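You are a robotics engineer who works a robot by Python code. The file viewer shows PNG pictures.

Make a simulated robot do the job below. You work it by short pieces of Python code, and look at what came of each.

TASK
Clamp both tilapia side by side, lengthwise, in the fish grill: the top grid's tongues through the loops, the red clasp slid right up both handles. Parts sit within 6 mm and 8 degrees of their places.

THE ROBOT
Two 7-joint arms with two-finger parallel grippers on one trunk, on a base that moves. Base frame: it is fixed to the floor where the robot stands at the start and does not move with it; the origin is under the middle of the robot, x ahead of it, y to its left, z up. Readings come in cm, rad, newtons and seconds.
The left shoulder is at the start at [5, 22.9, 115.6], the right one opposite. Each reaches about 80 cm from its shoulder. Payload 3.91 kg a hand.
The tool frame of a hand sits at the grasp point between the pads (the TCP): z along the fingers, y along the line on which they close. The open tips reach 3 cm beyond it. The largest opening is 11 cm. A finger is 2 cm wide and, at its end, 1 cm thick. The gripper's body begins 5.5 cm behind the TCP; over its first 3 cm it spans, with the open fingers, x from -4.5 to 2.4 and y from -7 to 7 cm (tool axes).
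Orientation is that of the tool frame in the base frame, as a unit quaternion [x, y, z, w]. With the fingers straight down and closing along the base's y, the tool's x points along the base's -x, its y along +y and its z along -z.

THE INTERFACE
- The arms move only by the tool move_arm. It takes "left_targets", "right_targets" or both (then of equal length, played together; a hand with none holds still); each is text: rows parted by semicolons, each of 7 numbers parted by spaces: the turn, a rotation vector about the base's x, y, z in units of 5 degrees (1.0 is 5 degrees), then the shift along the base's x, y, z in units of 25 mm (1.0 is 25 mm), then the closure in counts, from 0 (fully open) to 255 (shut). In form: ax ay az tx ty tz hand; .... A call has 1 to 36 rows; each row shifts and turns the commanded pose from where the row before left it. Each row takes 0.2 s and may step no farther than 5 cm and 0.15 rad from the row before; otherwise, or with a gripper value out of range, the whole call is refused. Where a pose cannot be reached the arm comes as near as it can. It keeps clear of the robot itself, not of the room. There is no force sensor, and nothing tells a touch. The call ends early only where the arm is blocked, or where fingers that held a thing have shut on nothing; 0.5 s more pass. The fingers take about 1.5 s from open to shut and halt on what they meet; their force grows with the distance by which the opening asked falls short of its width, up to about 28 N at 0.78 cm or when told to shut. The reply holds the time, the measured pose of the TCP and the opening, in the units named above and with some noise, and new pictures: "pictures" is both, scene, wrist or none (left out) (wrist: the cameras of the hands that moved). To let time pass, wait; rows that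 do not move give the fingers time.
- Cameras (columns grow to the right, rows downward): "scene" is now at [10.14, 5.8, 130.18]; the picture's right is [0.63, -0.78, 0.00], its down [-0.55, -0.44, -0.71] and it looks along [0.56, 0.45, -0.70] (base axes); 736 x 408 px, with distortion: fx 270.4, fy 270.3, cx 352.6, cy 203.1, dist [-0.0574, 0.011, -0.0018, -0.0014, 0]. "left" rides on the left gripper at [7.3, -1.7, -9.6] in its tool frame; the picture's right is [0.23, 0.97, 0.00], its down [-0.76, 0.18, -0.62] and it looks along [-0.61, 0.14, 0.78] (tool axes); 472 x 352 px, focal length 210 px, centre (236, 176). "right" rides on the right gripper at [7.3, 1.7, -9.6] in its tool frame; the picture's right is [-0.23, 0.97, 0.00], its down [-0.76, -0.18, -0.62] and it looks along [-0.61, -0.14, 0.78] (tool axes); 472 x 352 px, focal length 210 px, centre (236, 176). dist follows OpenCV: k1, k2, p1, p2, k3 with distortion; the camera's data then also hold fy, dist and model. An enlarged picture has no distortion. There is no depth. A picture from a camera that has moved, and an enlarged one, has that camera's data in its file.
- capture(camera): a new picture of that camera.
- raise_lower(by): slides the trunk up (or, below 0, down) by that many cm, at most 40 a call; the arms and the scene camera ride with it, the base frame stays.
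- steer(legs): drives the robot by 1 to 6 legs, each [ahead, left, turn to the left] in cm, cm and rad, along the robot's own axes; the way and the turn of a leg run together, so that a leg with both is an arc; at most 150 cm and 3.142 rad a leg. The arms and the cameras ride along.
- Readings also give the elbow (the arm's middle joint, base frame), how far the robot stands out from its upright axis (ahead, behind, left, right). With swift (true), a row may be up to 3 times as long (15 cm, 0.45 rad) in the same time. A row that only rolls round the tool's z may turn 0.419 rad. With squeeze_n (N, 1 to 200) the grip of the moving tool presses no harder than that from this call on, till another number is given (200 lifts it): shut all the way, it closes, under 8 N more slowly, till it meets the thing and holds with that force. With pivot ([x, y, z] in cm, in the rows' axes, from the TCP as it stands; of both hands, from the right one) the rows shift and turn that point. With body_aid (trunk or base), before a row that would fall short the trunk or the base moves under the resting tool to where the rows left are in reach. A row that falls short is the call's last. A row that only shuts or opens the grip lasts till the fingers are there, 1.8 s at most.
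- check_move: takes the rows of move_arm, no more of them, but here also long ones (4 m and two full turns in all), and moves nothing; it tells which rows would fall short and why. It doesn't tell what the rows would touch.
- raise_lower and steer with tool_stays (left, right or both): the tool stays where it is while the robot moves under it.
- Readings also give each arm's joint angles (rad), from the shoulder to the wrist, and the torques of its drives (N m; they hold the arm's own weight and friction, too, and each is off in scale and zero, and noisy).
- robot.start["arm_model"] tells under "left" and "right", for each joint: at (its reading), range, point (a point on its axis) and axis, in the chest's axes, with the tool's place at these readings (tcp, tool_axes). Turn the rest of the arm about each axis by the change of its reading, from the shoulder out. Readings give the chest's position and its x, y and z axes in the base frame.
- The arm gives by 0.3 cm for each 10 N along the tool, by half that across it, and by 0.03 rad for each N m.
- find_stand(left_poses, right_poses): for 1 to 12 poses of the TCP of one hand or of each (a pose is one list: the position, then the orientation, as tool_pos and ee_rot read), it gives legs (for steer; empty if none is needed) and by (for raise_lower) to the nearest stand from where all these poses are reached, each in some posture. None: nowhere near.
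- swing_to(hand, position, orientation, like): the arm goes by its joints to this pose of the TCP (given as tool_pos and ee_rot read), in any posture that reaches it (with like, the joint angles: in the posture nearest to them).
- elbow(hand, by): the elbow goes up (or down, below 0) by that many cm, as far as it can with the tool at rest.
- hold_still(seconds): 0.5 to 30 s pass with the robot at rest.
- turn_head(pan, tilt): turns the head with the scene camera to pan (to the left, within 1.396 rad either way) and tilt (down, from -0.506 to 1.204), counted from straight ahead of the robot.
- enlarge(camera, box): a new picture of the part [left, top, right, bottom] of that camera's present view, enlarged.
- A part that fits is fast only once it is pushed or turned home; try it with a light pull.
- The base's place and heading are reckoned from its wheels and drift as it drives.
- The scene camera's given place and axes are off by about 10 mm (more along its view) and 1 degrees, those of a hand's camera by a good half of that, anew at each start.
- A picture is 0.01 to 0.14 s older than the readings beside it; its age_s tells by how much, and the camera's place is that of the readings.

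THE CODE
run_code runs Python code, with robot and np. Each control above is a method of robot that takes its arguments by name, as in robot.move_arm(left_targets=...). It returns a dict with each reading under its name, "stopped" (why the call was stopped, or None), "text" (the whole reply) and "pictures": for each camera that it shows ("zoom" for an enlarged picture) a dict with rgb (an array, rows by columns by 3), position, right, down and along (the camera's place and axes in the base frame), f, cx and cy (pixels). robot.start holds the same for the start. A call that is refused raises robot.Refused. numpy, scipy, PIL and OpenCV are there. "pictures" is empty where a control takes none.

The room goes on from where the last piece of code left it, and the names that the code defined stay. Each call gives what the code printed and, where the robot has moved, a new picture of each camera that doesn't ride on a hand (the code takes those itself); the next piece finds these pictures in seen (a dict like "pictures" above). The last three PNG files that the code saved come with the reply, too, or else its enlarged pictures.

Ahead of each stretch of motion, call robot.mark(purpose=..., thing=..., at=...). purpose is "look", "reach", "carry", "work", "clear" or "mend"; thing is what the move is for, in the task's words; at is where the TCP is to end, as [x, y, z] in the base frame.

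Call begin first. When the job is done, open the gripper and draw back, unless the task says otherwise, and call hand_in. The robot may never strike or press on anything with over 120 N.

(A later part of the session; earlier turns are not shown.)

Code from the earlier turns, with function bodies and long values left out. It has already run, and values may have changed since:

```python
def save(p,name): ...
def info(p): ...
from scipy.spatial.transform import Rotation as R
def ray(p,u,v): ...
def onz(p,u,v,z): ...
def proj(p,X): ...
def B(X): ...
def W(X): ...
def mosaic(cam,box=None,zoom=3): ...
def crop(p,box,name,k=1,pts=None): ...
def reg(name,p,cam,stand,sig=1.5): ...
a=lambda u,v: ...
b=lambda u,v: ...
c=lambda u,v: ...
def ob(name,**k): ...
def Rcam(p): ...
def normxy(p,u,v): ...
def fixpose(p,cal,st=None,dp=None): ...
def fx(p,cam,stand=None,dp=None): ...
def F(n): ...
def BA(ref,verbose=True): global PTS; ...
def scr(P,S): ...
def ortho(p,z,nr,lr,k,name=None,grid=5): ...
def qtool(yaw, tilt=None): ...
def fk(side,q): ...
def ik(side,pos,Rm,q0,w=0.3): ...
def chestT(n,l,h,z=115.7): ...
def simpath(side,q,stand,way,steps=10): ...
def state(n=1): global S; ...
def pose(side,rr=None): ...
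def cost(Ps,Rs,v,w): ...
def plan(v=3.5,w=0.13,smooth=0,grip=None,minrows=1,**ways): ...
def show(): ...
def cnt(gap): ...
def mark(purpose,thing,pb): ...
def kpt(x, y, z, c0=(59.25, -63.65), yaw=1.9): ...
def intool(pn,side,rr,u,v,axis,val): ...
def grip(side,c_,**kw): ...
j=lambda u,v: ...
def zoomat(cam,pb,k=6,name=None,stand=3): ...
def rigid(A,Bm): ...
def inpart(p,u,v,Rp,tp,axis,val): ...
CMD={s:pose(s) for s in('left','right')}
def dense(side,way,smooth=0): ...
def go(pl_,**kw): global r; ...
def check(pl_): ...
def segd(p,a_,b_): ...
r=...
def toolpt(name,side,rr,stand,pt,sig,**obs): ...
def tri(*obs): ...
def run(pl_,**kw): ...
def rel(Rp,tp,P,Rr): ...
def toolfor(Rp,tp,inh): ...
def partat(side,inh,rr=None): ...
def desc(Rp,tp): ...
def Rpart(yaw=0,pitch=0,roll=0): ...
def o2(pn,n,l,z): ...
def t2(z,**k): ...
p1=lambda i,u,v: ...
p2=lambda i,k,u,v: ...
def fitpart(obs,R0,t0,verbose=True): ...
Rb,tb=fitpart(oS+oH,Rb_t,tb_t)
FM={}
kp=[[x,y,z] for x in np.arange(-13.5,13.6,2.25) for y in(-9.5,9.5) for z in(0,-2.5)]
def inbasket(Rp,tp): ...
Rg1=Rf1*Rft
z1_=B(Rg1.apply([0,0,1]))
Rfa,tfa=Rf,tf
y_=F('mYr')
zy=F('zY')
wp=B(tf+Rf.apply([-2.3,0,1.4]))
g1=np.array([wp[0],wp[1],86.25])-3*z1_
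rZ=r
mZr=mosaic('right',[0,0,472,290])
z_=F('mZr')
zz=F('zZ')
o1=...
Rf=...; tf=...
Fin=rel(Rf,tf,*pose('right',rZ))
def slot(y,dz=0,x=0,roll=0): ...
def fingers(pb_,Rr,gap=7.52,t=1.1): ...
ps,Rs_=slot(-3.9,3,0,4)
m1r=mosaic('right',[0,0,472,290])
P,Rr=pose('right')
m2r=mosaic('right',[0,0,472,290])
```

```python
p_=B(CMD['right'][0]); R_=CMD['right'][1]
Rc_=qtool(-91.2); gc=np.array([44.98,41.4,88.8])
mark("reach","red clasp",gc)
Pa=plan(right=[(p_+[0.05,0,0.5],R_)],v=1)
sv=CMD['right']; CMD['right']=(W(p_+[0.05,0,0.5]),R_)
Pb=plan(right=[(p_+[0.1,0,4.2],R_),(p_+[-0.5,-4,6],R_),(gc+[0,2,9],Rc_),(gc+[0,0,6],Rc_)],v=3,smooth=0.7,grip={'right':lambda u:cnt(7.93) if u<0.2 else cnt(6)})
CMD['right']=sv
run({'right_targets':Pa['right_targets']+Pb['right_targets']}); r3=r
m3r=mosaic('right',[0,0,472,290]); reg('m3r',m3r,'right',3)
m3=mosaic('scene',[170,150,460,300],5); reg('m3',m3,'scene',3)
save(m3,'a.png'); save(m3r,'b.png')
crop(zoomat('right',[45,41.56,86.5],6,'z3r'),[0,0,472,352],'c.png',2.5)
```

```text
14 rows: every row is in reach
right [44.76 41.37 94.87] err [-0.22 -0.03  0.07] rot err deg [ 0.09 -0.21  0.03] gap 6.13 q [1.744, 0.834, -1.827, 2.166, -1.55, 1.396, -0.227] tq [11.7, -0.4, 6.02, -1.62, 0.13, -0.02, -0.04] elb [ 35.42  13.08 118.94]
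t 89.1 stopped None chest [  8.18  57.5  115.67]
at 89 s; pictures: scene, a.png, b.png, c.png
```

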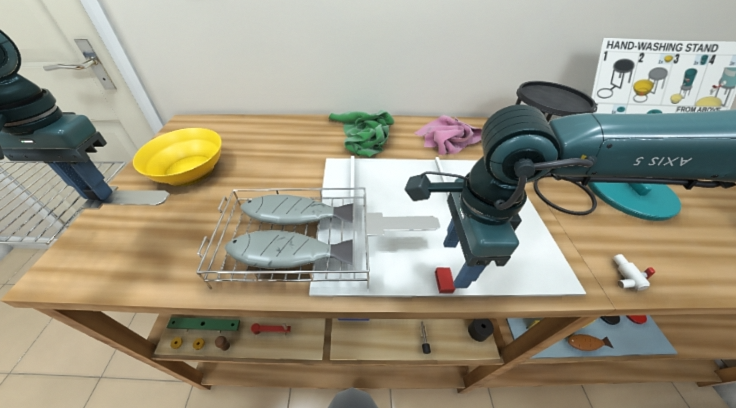

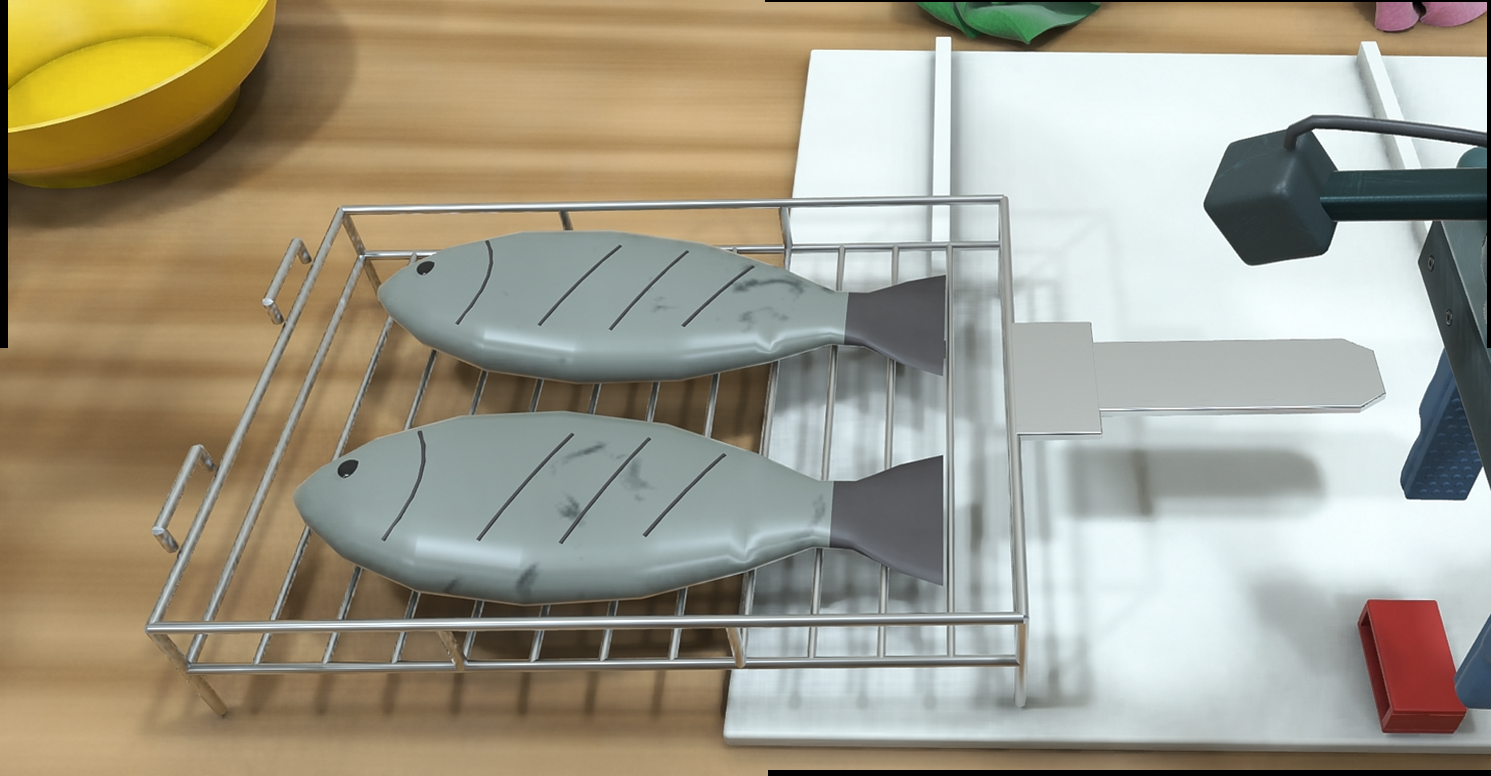

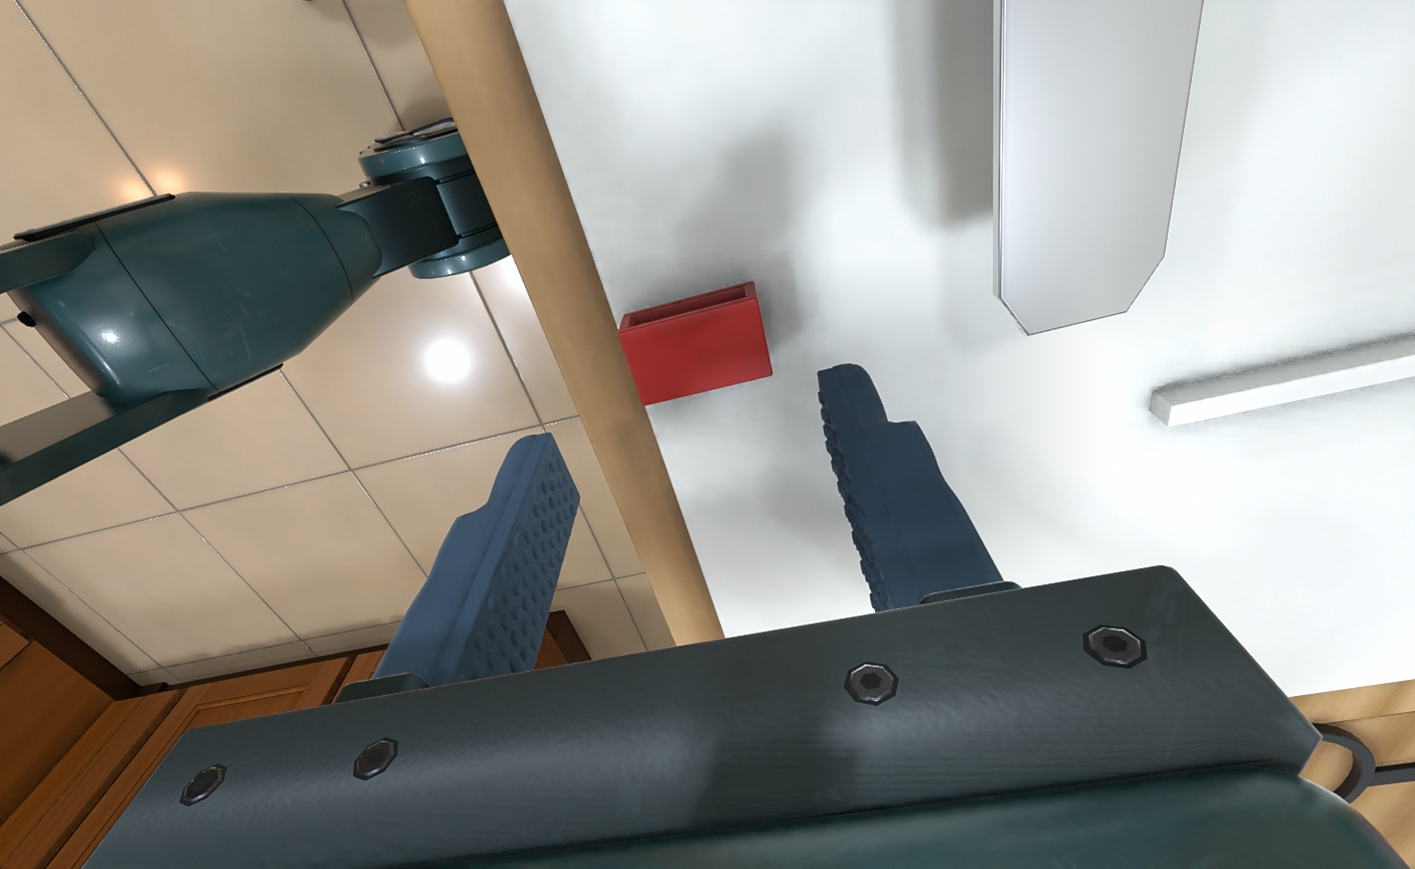

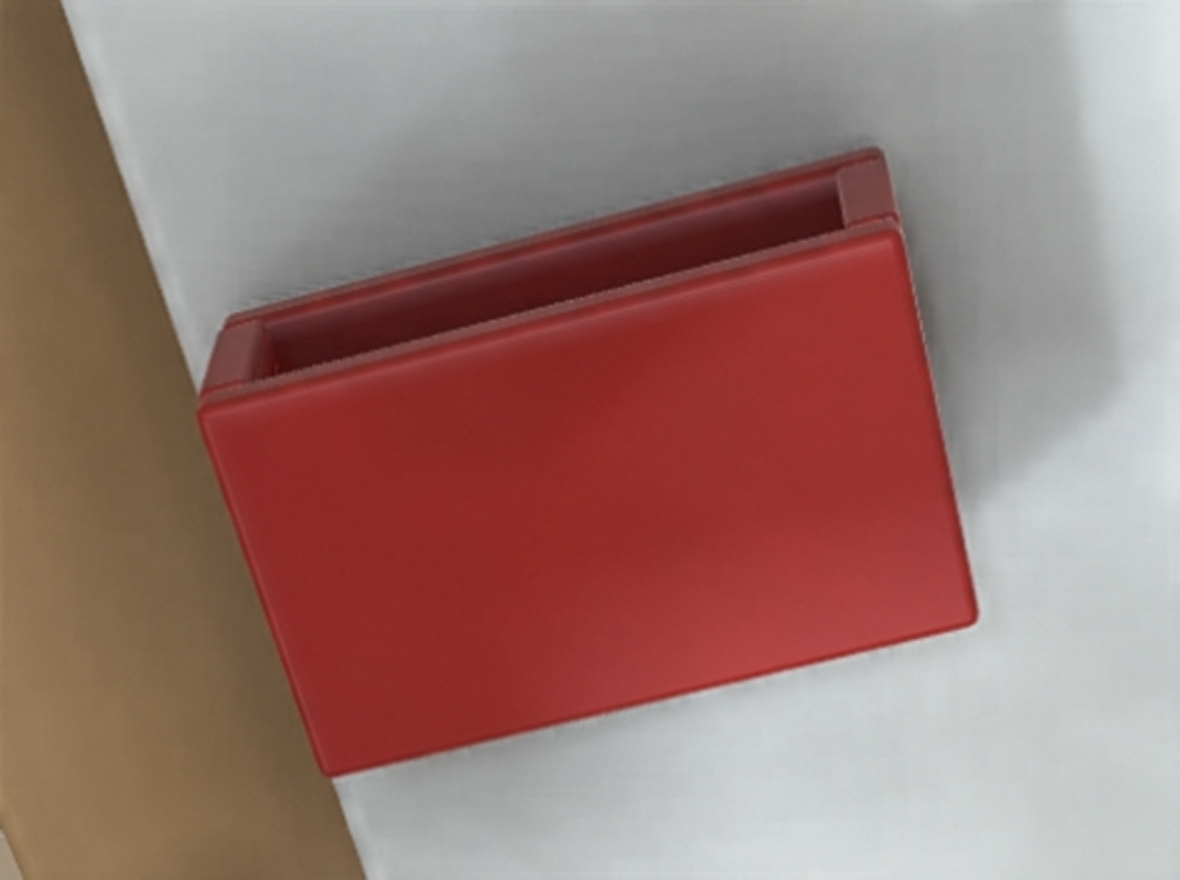

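```python
q_=F('m3'); qr=F('m3r'); p2_=F('m2r')
oS=[(q_,[-13.5,9.5,0],(342,211)),(q_,[13.5,9.5,0],(1004,200)),(q_,[13.5,-9.5,0],(1023,618)),(q_,[-13.5,-9.5,0],(151,628)),(q_,[-13.5,-9.5,-2.5],(188,668)),(q_,[13.5,-9.5,-2.5],(1021,660)),(q_,[-13.5,9.5,-2.5],(363,256)),(q_,[4.5,9.5,-2.5],(788,248)),(q_,[16.5,2.55,.2],(1091,322)),(q_,[16.5,-2.55,.2],(1102,433)),(q_,[26.5,1,.2],(1372,350)),(q_,[26.5,-1,.2],(1386,393)),(q_,[25.55,1.55,.2],(1341,338)),(q_,[25.55,-1.55,.2],(1362,407))]
oH=[(qr,[26.5,1,.2],(1126,312)),(qr,[26.5,-1,.2],(1029,335)),(qr,[25.55,1.55,.2],(1165,257)),(qr,[25.55,-1.55,.2],(1001,297))]
oH2=[(p2_,[x,y,-2.5],uv) for x,y,uv in[(-11.25,-9.5,(290,57)),(-9,-9.5,(357,189)),(-6.75,-9.5,(413,299)),(-4.5,-9.5,(459,393)),(4.5,9.5,(1241,541))]]
_=fitpart(oS,Rb,tb); Rb,tb=fitpart(oS+oH+oH2,Rb,tb)
oA=[(q_,FM[k],uv) for k,uv in dict(eye=(425,268),gl=(457,324),gr=(487,241),c1l=(539,325),c1r=(621,245),c2l=(610,330),c3l=(683,326),c3r=(754,266),tl=(944,375),tr=(946,275)).items()]
oA2=[(p2_,FM[k],uv) for k,uv in dict(gl=(1048,115),gr=(1371,31),c1l=(1037,314),c1r=(1270,372),c2l=(1026,437)).items()]
oBf=[(q_,FM[k],uv) for k,uv in dict(eye=(347,469),gl=(384,540),gr=(420,431),c1l=(478,540),c1r=(573,434),c2l=(560,544),c3l=(644,536),c3r=(726,454),tl=(943,586),tr=(943,455)).items()]
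oB2=[(p2_,FM[k],uv) for k,uv in dict(eye=(596,100),gl=(489,272),gr=(732,205),c1l=(555,427),c1r=(787,469),c2l=(600,525),c3l=(651,602)).items()]
Rfa,tfa=fitpart(oA+oA2,Rfa,tfa); print(inbasket(Rfa,tfa))
Rfb,tfb=fitpart(oBf+oB2,Rfa,tb+Rb.apply([0,-4.4,-2.6])); print(inbasket(Rfb,tfb))
c3=F('z3r'); cj=F('zJ2')
for nm,u1,u2 in[('top BL',(902,229),(667,213)),('top BR',(981,624),(825,215)),('top FR',(324,779),(896,470)),('top FL',(197,411),(722,468)),('bot BL',(883,145),(644,270)),('bot FL',(224,318),(701,518))]:
    X,e=tri((c3,u1[0]/2.5,u1[1]/2.5),(cj,u2[0]/2,u2[1]/2)); print(nm,B(X),e)
```

```text
c [53.57 68.39 90.88] yaw -0.15 pitch(handle up) 1.70 roll(back up) -0.09 res [0.7, 0.9, 0.5, 1.5, 1.6, 1.4, 1.2, 0.2, 0.6, 0.3, 0.8, 0.5, 2.3, 1.1]
c [53.55 68.37 90.92] yaw -0.31 pitch(handle up) 1.79 roll(back up) 0.21 res [1.7, 0.9, 1.6, 2.1, 0.8, 0.4, 2.8, 1.9, 0.8, 0.9, 2.6, 1.6, 4.0, 1.2, 3.9, 0.6, 1.0, 1.1, 1.5, 1.0, 3.2, 4.1, 2.6]
c [58.64 68.17 88.35] yaw -1.58 pitch(handle up) 1.56 roll(back up) -0.26 res [2.2, 2.1, 3.4, 2.5, 0.8, 2.8, 1.7, 1.0, 0.6, 1.4, 1.5, 0.6, 2.1, 6.1, 2.0]
pos [ 0.08  5.08 -2.59]  rotvec deg [-0.5   0.23 -1.27]
c [49.3  68.24 88.34] yaw -0.45 pitch(handle up) 1.79 roll(back up) 0.11 res [2.7, 0.4, 2.4, 1.3, 0.9, 2.3, 1.6, 0.7, 2.1, 2.5, 1.1, 0.7, 1.2, 1.7, 2.4, 0.9, 1.7]
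pos [ 0.06 -4.26 -2.57]  rotvec deg [-0.11  0.   -0.14]
top BL [47.04 42.69 87.42] [0.02, 0.02]
top BR [46.99 40.33 87.43] [0.02, 0.02]
top FR [42.94 40.36 87.39] [0.02, 0.02]
top FL [42.98 42.77 87.37] [0.06, 0.06]
bot BL [47.02 42.66 85.76] [0.03, 0.03]
bot FL [42.97 42.73 85.83] [0.03, 0.03]
at 89 s; pictures: none, as the robot has not moved
```

```python
Rv=R.from_matrix(np.diag([-1,1,-1.]))
def bt(x,y,ztip,yaw=0): return B(tb+Rb.apply([x,y,ztip+3])),Rb*R.from_rotvec([0,0,np.radians(yaw)])*Rv
mark("mend","tilapia",bt(4.8,4.42,-2.1)[0])
p_=B(CMD['right'][0])
run(plan(right=[(p_+[1,2,3.5],Rc_),bt(5.5,4.2,4,-1),bt(4.8,4.75,1.0,-1)],v=3,smooth=1,grip={'right':cnt(5.6)})); r4=r
m4r=mosaic('right',[0,0,472,290]); reg('m4r',m4r,'right',3)
ol=[[x,s_*h,1.5-(x+2.45)*.087] for x,h in[(-2.45,3.77),(1.36,3.35),(3.8,2.56),(4.75,2.26)] for s_ in(1,-1)]
crop(m4r,[0,0,1415,860],'a.png',1,proj(F('m4r'),np.vstack([tb+Rb.apply(kp),tfa+Rfa.apply(list(FM.values())+ol),tfb+Rfb.apply(list(FM.values())+ol)])))
print(fingers(B(pose('right')[0]),pose('right')[1],r['right_finger_gap'],1.3))
```

```text
11 rows: every row is in reach
right [57.88 63.66 95.09] err [-0.37 -0.01  0.  ] rot err deg [-0.14 -0.25  0.09] gap 5.58 q [1.655, -0.026, -1.756, 1.145, -1.438, 1.464, -0.386] tq [17.69, 0.58, 6.05, -1.97, 0.07, -0.08, 0.05] elb [ 44.18  37.6  117.96]
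t 91.6 stopped None chest [  8.19  57.49 115.61]
[[4.75, 0.3, 0.99], [4.75, 0.29, 3.59], [4.88, 8.48, 1.02]]
at 92 s; pictures: scene, a.png
```

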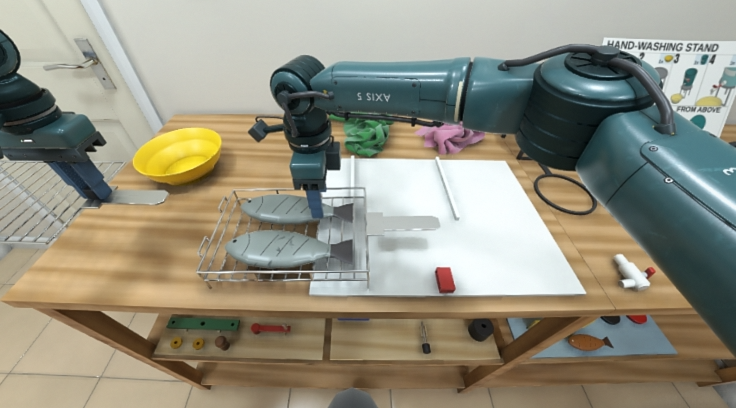

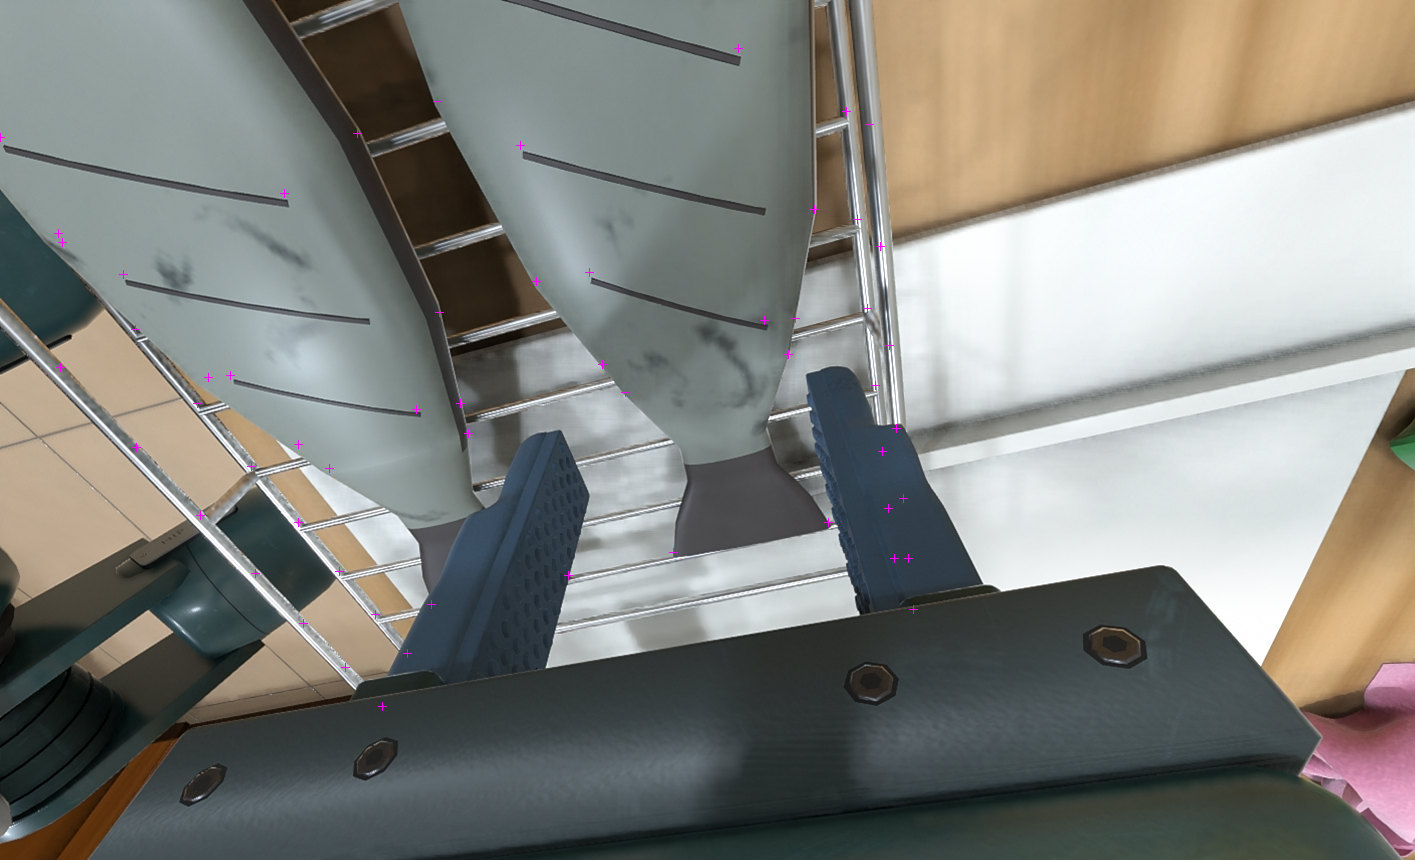

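```python
def where():
    P,Rr=pose('right'); return Rb.inv().apply(P+Rr.apply([0,0,3])-tb)
run(plan(right=[bt(4.95,4.95,-0.4,-1),bt(4.95,5.15,-0.8,-1)],v=0.8)); w_=where(); print(w_)
ey=np.clip(4.98-w_[1],-.2,.25)
run(plan(right=[bt(4.95,5.15+ey*.7,-1.1,-1),bt(4.95,5.15+ey*.7,-2.05,-1)],v=0.7)); w_=where(); print(w_)
assert w_[2]<-1.7
grip('right',255,squeeze_n=12); print(where()); r5=r
m5r=mosaic('right',[0,0,472,290]); reg('m5r',m5r,'right',3)
crop(m5r,[0,0,1415,860],'a.png',1,proj(F('m5r'),np.vstack([tb+Rb.apply(kp),tfa+Rfa.apply(list(FM.values())+ol),tfb+Rfb.apply(list(FM.values())+ol)])))
```

```text
4 rows: every row is in reach
right [58.23 63.43 93.34] err [-0.43 -0.02  0.05] rot err deg [-0.09 -0.35  0.09] gap 5.58 q [1.623, -0.028, -1.773, 1.127, -1.456, 1.436, -0.398] tq [16.82, -0.22, 6.17, -2.18, 0.14, 0.08, -0.05] elb [ 44.48  37.78 116.5 ]
t 92.9 stopped None chest [  8.18  57.5  115.61]
[ 4.98  4.74 -0.75]
2 rows: every row is in reach
right [58.78 63.33 92.1 ] err [-0.06 -0.09  0.06] rot err deg [-0.09 -0.35  0.09] gap 5.58 q [1.602, -0.035, -1.784, 1.107, -1.468, 1.421, -0.408] tq [16.98, -0.18, 5.84, -2.15, 0.09, -0.1, -0.03] elb [ 44.11  37.93 116.06]
t 93.6 stopped None chest [  8.18  57.5  115.61]
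[ 5.04  5.28 -2.  ]
right [58.74 63.29 92.07] err [-0.09 -0.12  0.03] rot err deg [-0.09 -0.35  0.09] gap 4.44 q [1.602, -0.033, -1.784, 1.11, -1.468, 1.421, -0.407] tq [16.82, -0.28, 5.99, -2.27, 0.19, 0.07, -0.02] elb [ 44.12  38.08 116.12]
t 94.7 stopped None chest [  8.18  57.5  115.61]
[ 5.08  5.24 -2.03]
at 95 s; pictures: scene, a.png
```

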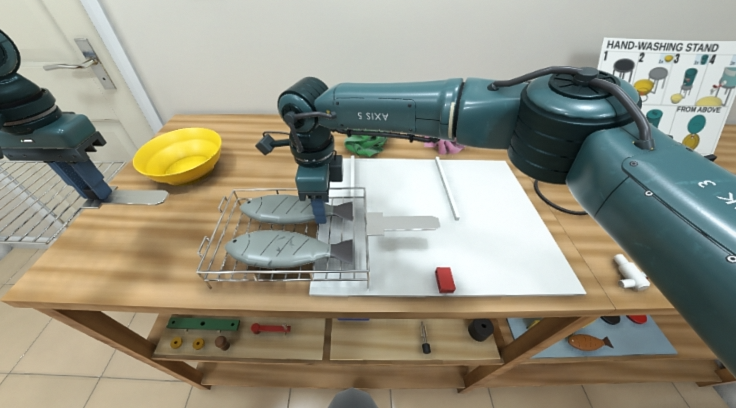

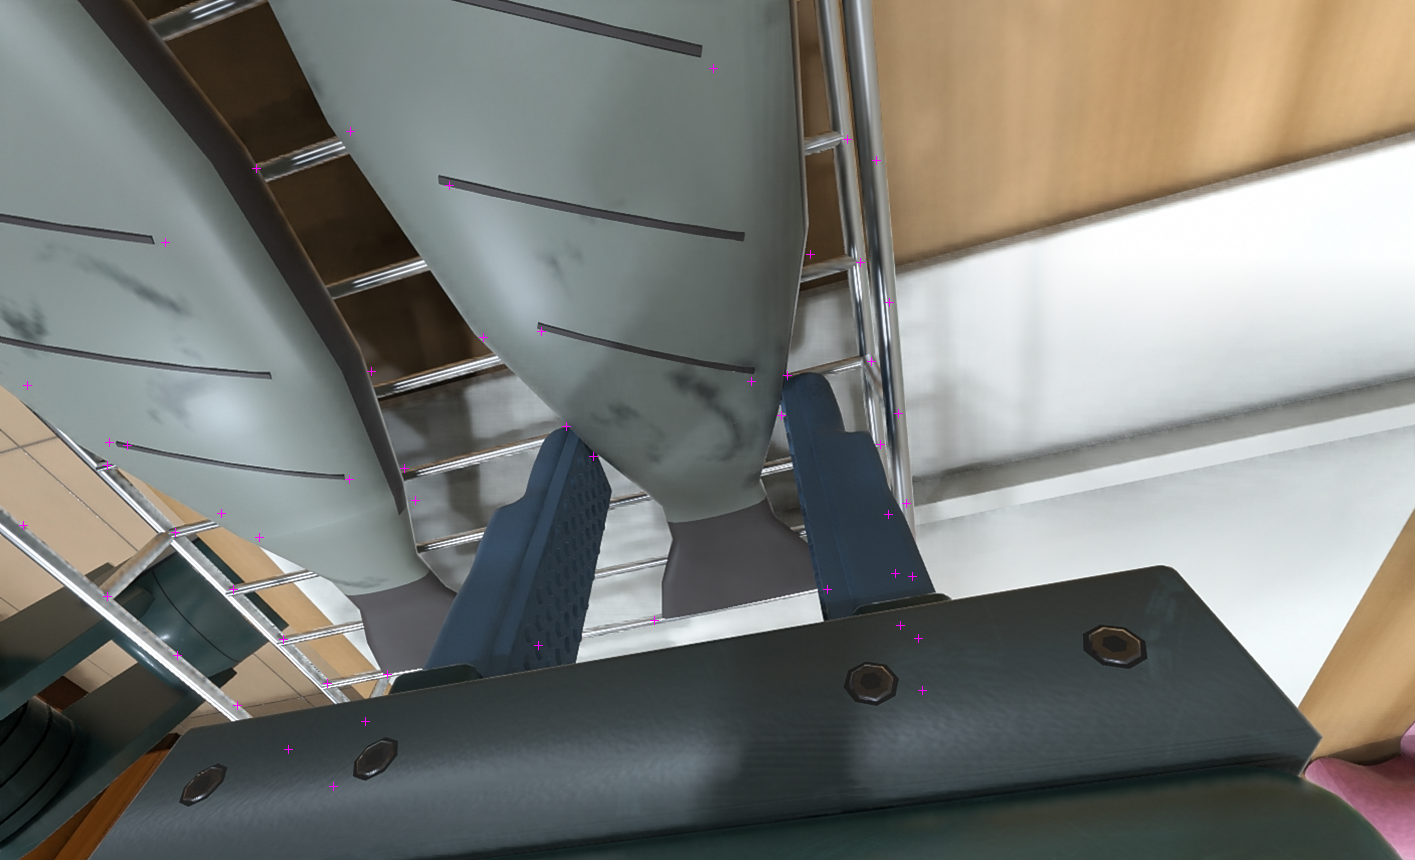

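```python
m5=mosaic('scene',[170,150,460,300],5); reg('m5',m5,'scene',3); save(m5,'a.png')
p5=F('m5r')
oH=[(p5,[x,y,z],uv) for x,y,z,uv in[(0,9.5,-2.5,(845,139)),(2.25,9.5,-2.5,(857,262)),(4.5,9.5,-2.5,(868,361)),(4.5,-9.5,-2.5,(169,535)),(4.5,-9.5,0,(103,599)),(6.75,-9.5,-2.5,(228,593)),(9,-9.5,-2.5,(279,642)),(11.25,-9.5,-2.5,(325,685))]]
Rb5,tb5=fitpart(oH,Rb,tb)
oA2=[(p5,FM[k],uv) for k,uv in dict(c1r=(702,52),c2l=(439,180),c3l=(538,326),c3r=(755,371),tl=(662,617)).items()]
Rf5,tf5=fitpart(oA2,Rfa,tfa); print(Rb5.inv().apply(tf5-tb5),np.degrees((Rb5.inv()*Rf5).as_rotvec()))
```

```text
c [53.53 68.37 90.98] yaw -0.38 pitch(handle up) 1.35 roll(back up) -0.44 res [1.1, 0.7, 0.6, 0.7, 1.2, 0.9, 0.5, 1.2]
c [58.61 68.36 88.41] yaw 0.17 pitch(handle up) 1.30 roll(back up) 0.07 res [1.4, 1.1, 0.4, 2.6, 0.5]
[-0.09  5.1  -2.53] [0.52 0.05 0.55]
at 95 s; pictures: a.png
```

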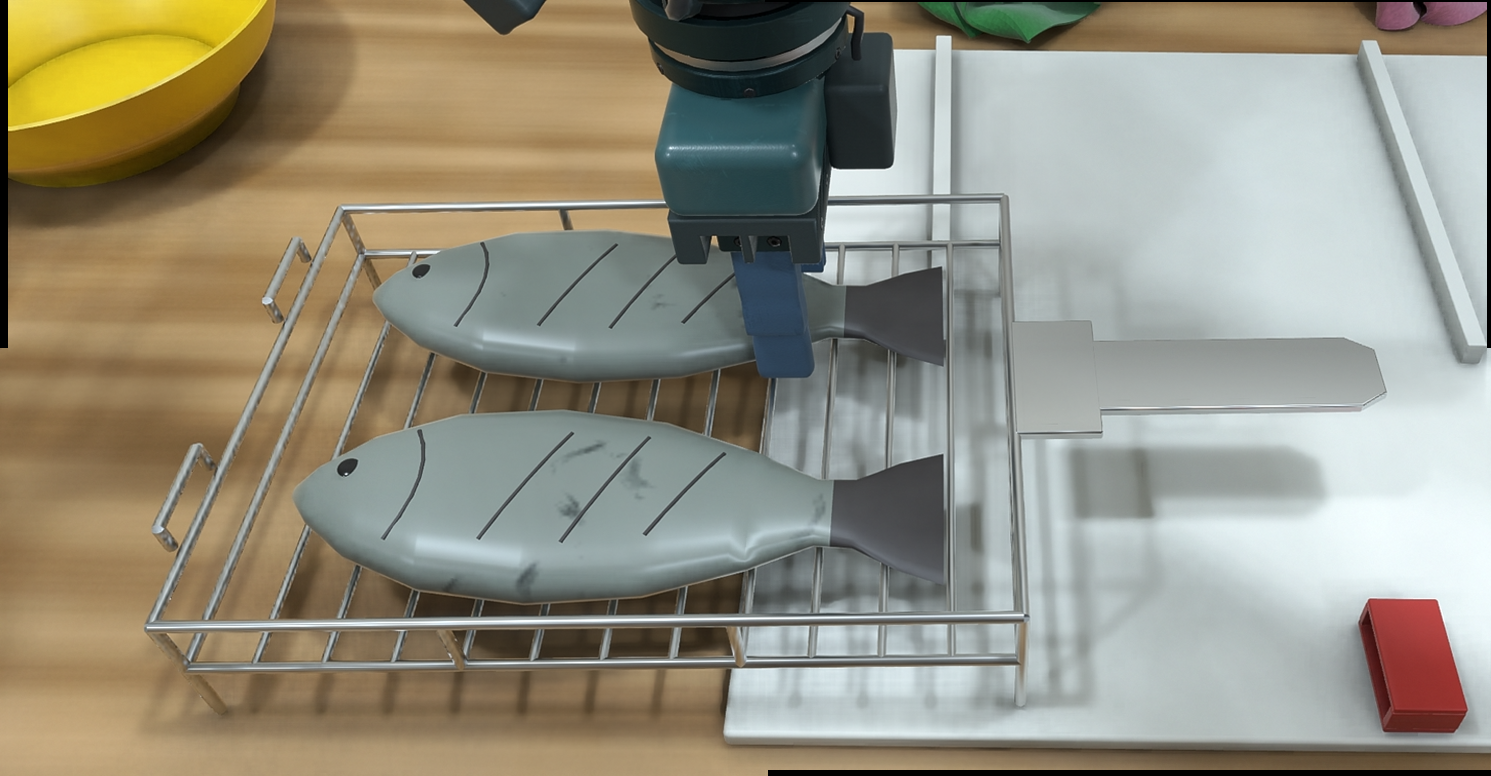

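```python
def nudge(side,d,rv=[0,0,0],v=0.4,**kw):
    P,Rr=CMD[side]; return plan(**{side:[(B(P+Rb.apply(d)),R.from_rotvec(Rb.apply(np.radians(rv)))*Rr)]},v=v,**kw)
run(nudge('right',[0.05,-0.72,0],[0,0,-0.3])); print(where())
m6=mosaic('scene',[170,150,460,300],5); reg('m6',m6,'scene',3); save(m6,'a.png')
m6r=mosaic('right',[0,0,472,290]); reg('m6r',m6r,'right',3); save(m6r,'b.png')
```

```text
2 rows: every row is in reach
right [57.95 63.34 92.04] err [-0.16 -0.04 -0.  ] rot err deg [-0.09 -0.34  0.39] gap 4.44 q [1.606, -0.023, -1.785, 1.147, -1.471, 1.417, -0.382] tq [16.6, -0.73, 5.9, -1.81, 0.22, 0.07, 0.03] elb [ 44.38  37.84 116.53]
t 95.5 stopped None chest [  8.19  57.49 115.61]
[ 5.04  4.46 -2.05]
at 96 s; pictures: scene, a.png, b.png
```

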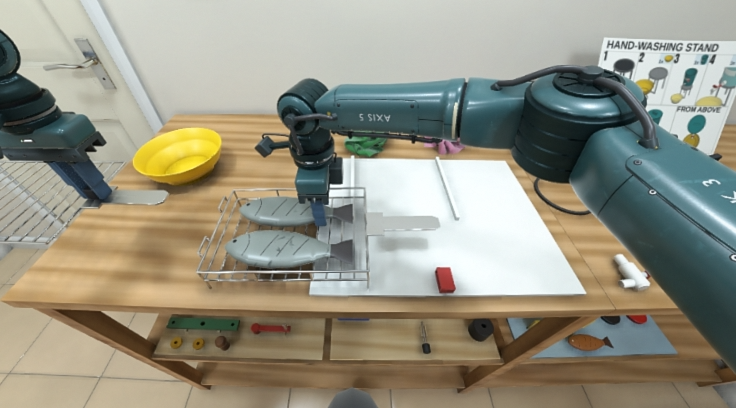

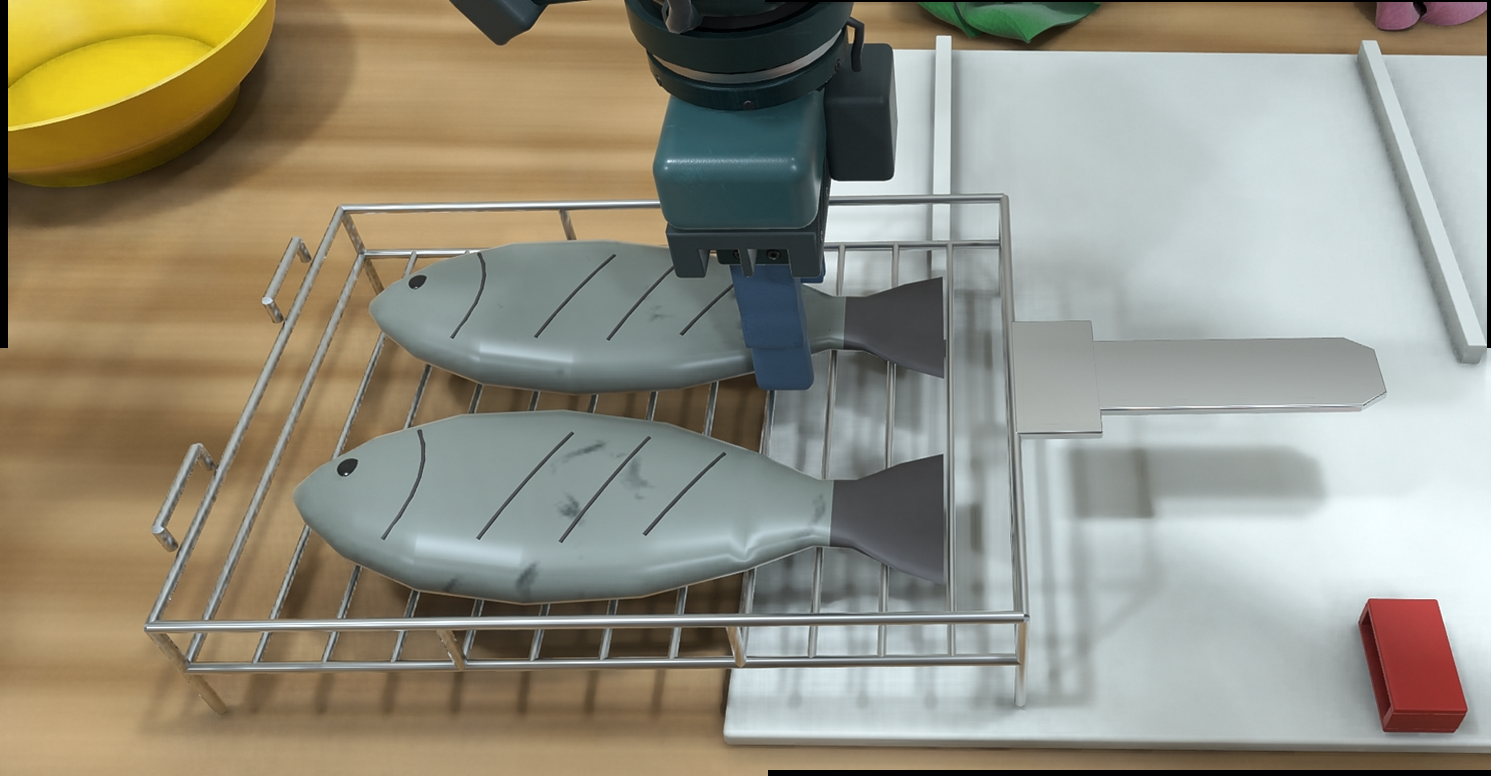

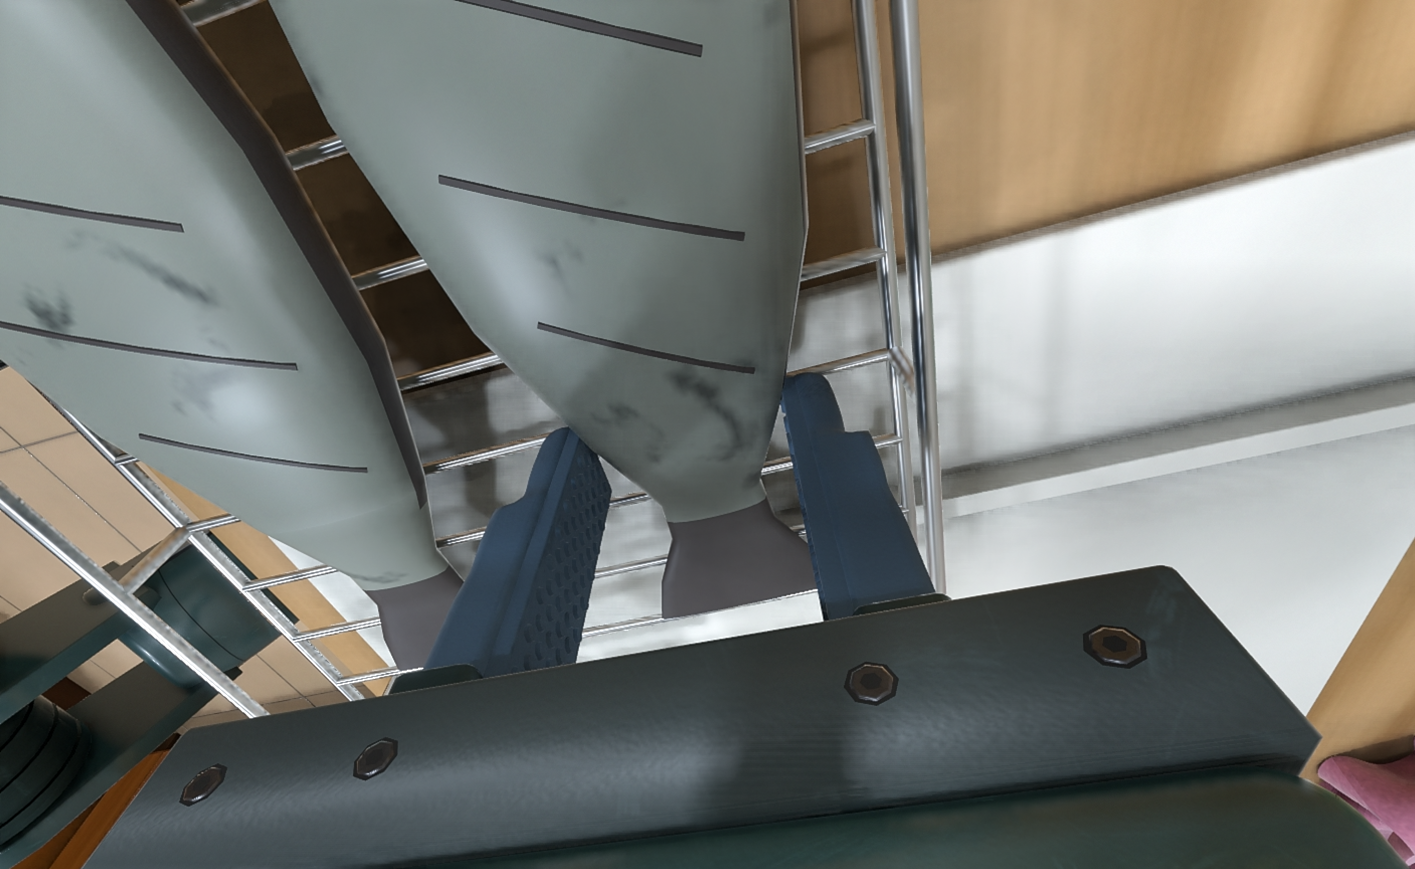

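```python
mark("clear","tilapia",bt(5,4.5,3)[0])
grip('right',cnt(5.6))
p_=B(CMD['right'][0]); R_=CMD['right'][1]; Rc_=qtool(-90.9); gc=np.array([45.1,41.38,88.95])
mark("reach","red clasp",gc)
run(plan(right=[(p_+[0,0,4.5],R_),(p_+[-2,-4,6.5],R_),(gc+[0.5,1,9.5],Rc_),(gc+[0,0,5],Rc_),(gc,Rc_)],v=2.8,smooth=0.9))
grip('right',255,squeeze_n=200); r7=r
m7r=mosaic('right',[0,0,472,290]); reg('m7r',m7r,'right',3); save(m7r,'b.png')
crop(zoomat('right',[45,41.56,86.5],4,'z7r'),[0,0,472,352],'c.png',2.5)
```

```text
right [57.88 63.31 92.02] err [-0.23 -0.07 -0.02] rot err deg [-0.2  -0.39  0.28] gap 5.63 q [1.606, -0.023, -1.785, 1.15, -1.471, 1.417, -0.377] tq [17.45, 0.39, 6.2, -2.15, 0.16, 0.07, -0.06] elb [ 44.38  37.84 116.53]
t 96.1 stopped None chest [  8.19  57.49 115.61]
15 rows: every row is in reach
right [45.07 41.28 88.92] err [-0.03 -0.1  -0.03] rot err deg [-0.15  0.06 -0.02] gap 5.63 q [1.623, 0.81, -1.899, 2.121, -1.693, 1.306, -0.223] tq [12.37, -0.22, 6.05, -0.18, 0.15, -0.04, -0.08] elb [ 36.25  13.73 115.85]
t 99.6 stopped None chest [  7.99  57.57 115.52]
right [45.03 41.26 88.99] err [-0.07 -0.12  0.04] rot err deg [-0.16 -0.2  -0.17] gap 0.0 q [1.625, 0.812, -1.899, 2.128, -1.698, 1.307, -0.216] tq [11.84, -0.65, 6.09, -0.93, 0.2, -0.02, -0.06] elb [ 36.4   13.79 115.92]
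t 100.5 stopped None chest [  7.97  57.57 115.52]
at 101 s; pictures: scene, b.png, c.png
```

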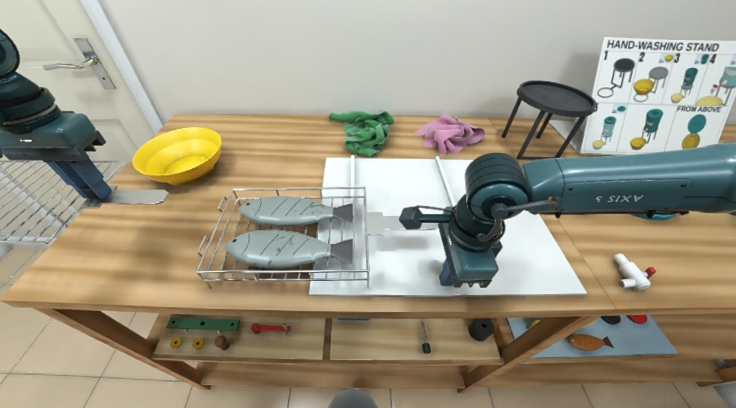

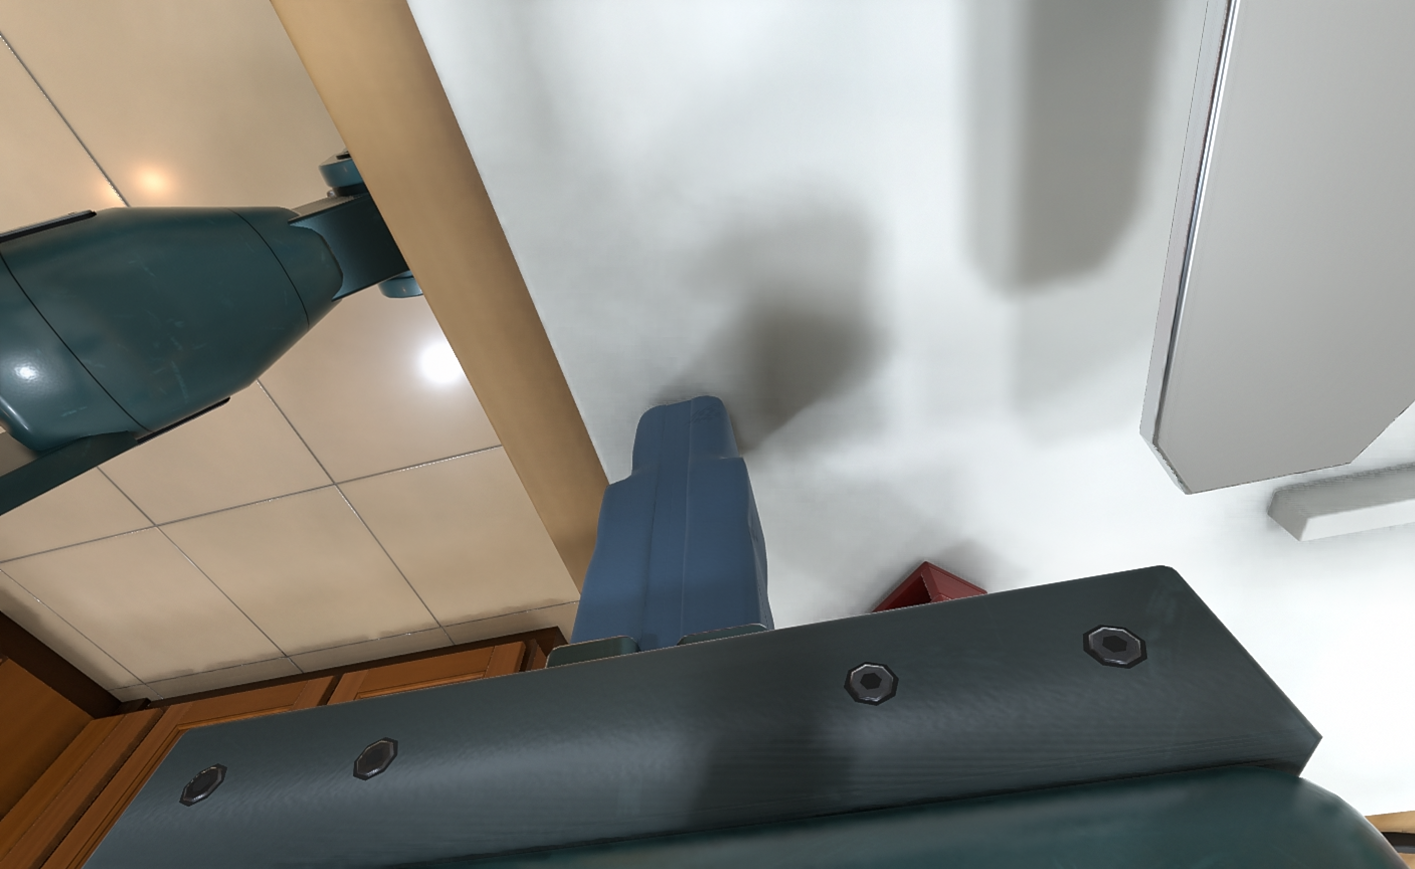

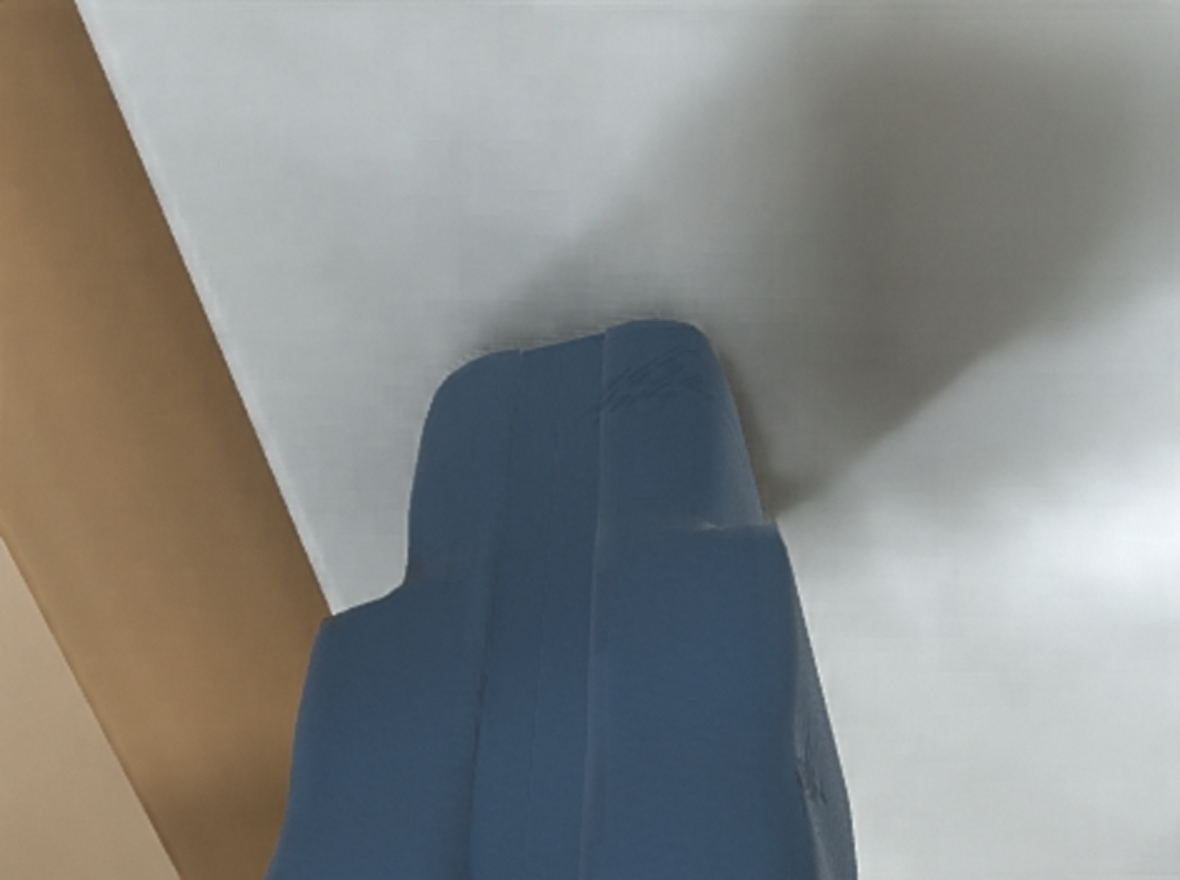

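```python
for uv in[(925,562),(872,611),(987,594)]: print(B(onz(F('m7r'),*uv,85.75)))
z=robot.enlarge(camera='right',box=[270,165,350,225])['pictures']['zoom']; crop(z,[0,0,472,352],'a.png',2)
crop(zoomat('scene',[48,36,86],3),[0,0,736,408],'b.png',2)
```

```text
[50.2  35.48 85.75]
[48.55 33.89 85.75]
[51.9  33.72 85.75]
at 101 s; pictures: a.png, b.png
```

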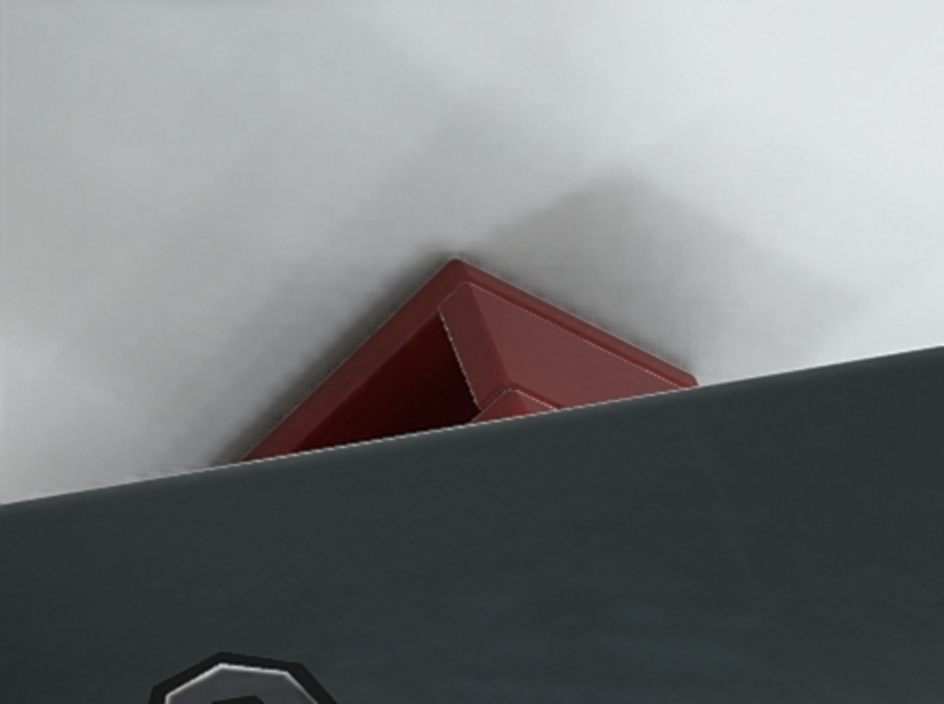

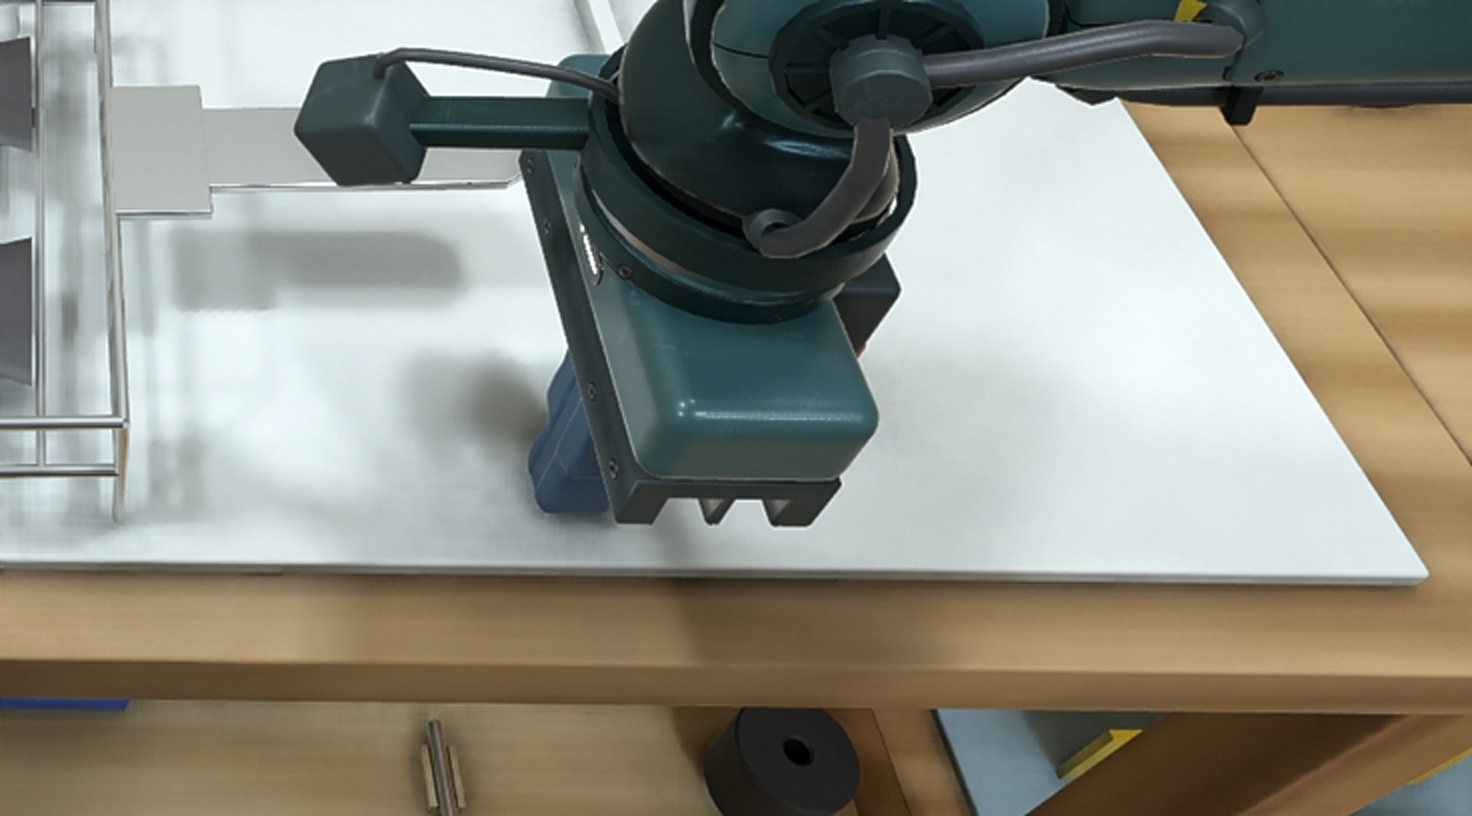

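```python
Rc_=qtool(-46); gc=np.array([49.56,33.19,88.95]); p_=B(CMD['right'][0]); R_=CMD['right'][1]
mark("mend","red clasp",gc)
run(plan(right=[(p_+[0,-0.5,4],R.from_rotvec([0,0,.1])*R_),(gc+[0,0,4.5],Rc_)],v=2.5,smooth=0.7,grip={'right':cnt(6.6)})); r8=r
m8r=mosaic('right',[0,0,472,290]); reg('m8r',m8r,'right',3); save(m8r,'a.png')
crop(zoomat('right',[49.56,33.19,86.5],5,'z8r'),[0,0,472,352],'b.png',2.5)
crop(zoomat('scene',[49.56,33.19,87.5],6,'z8'),[0,0,736,408],'c.png',2)
```

```text
8 rows: every row is in reach
right [49.46 33.08 93.54] err [-0.1  -0.11  0.09] rot err deg [ 0.08 -0.08  0.05] gap 6.61 q [1.723, 1.014, -1.857, 2.002, -1.562, 1.391, -1.356] tq [12.06, -0.54, 6.85, -1.49, 0.25, 0.09, -0.01] elb [ 31.22   9.52 117.61]
t 102.4 stopped None chest [  8.21  57.47 115.78]
at 102 s; pictures: scene, a.png, b.png, c.png
```

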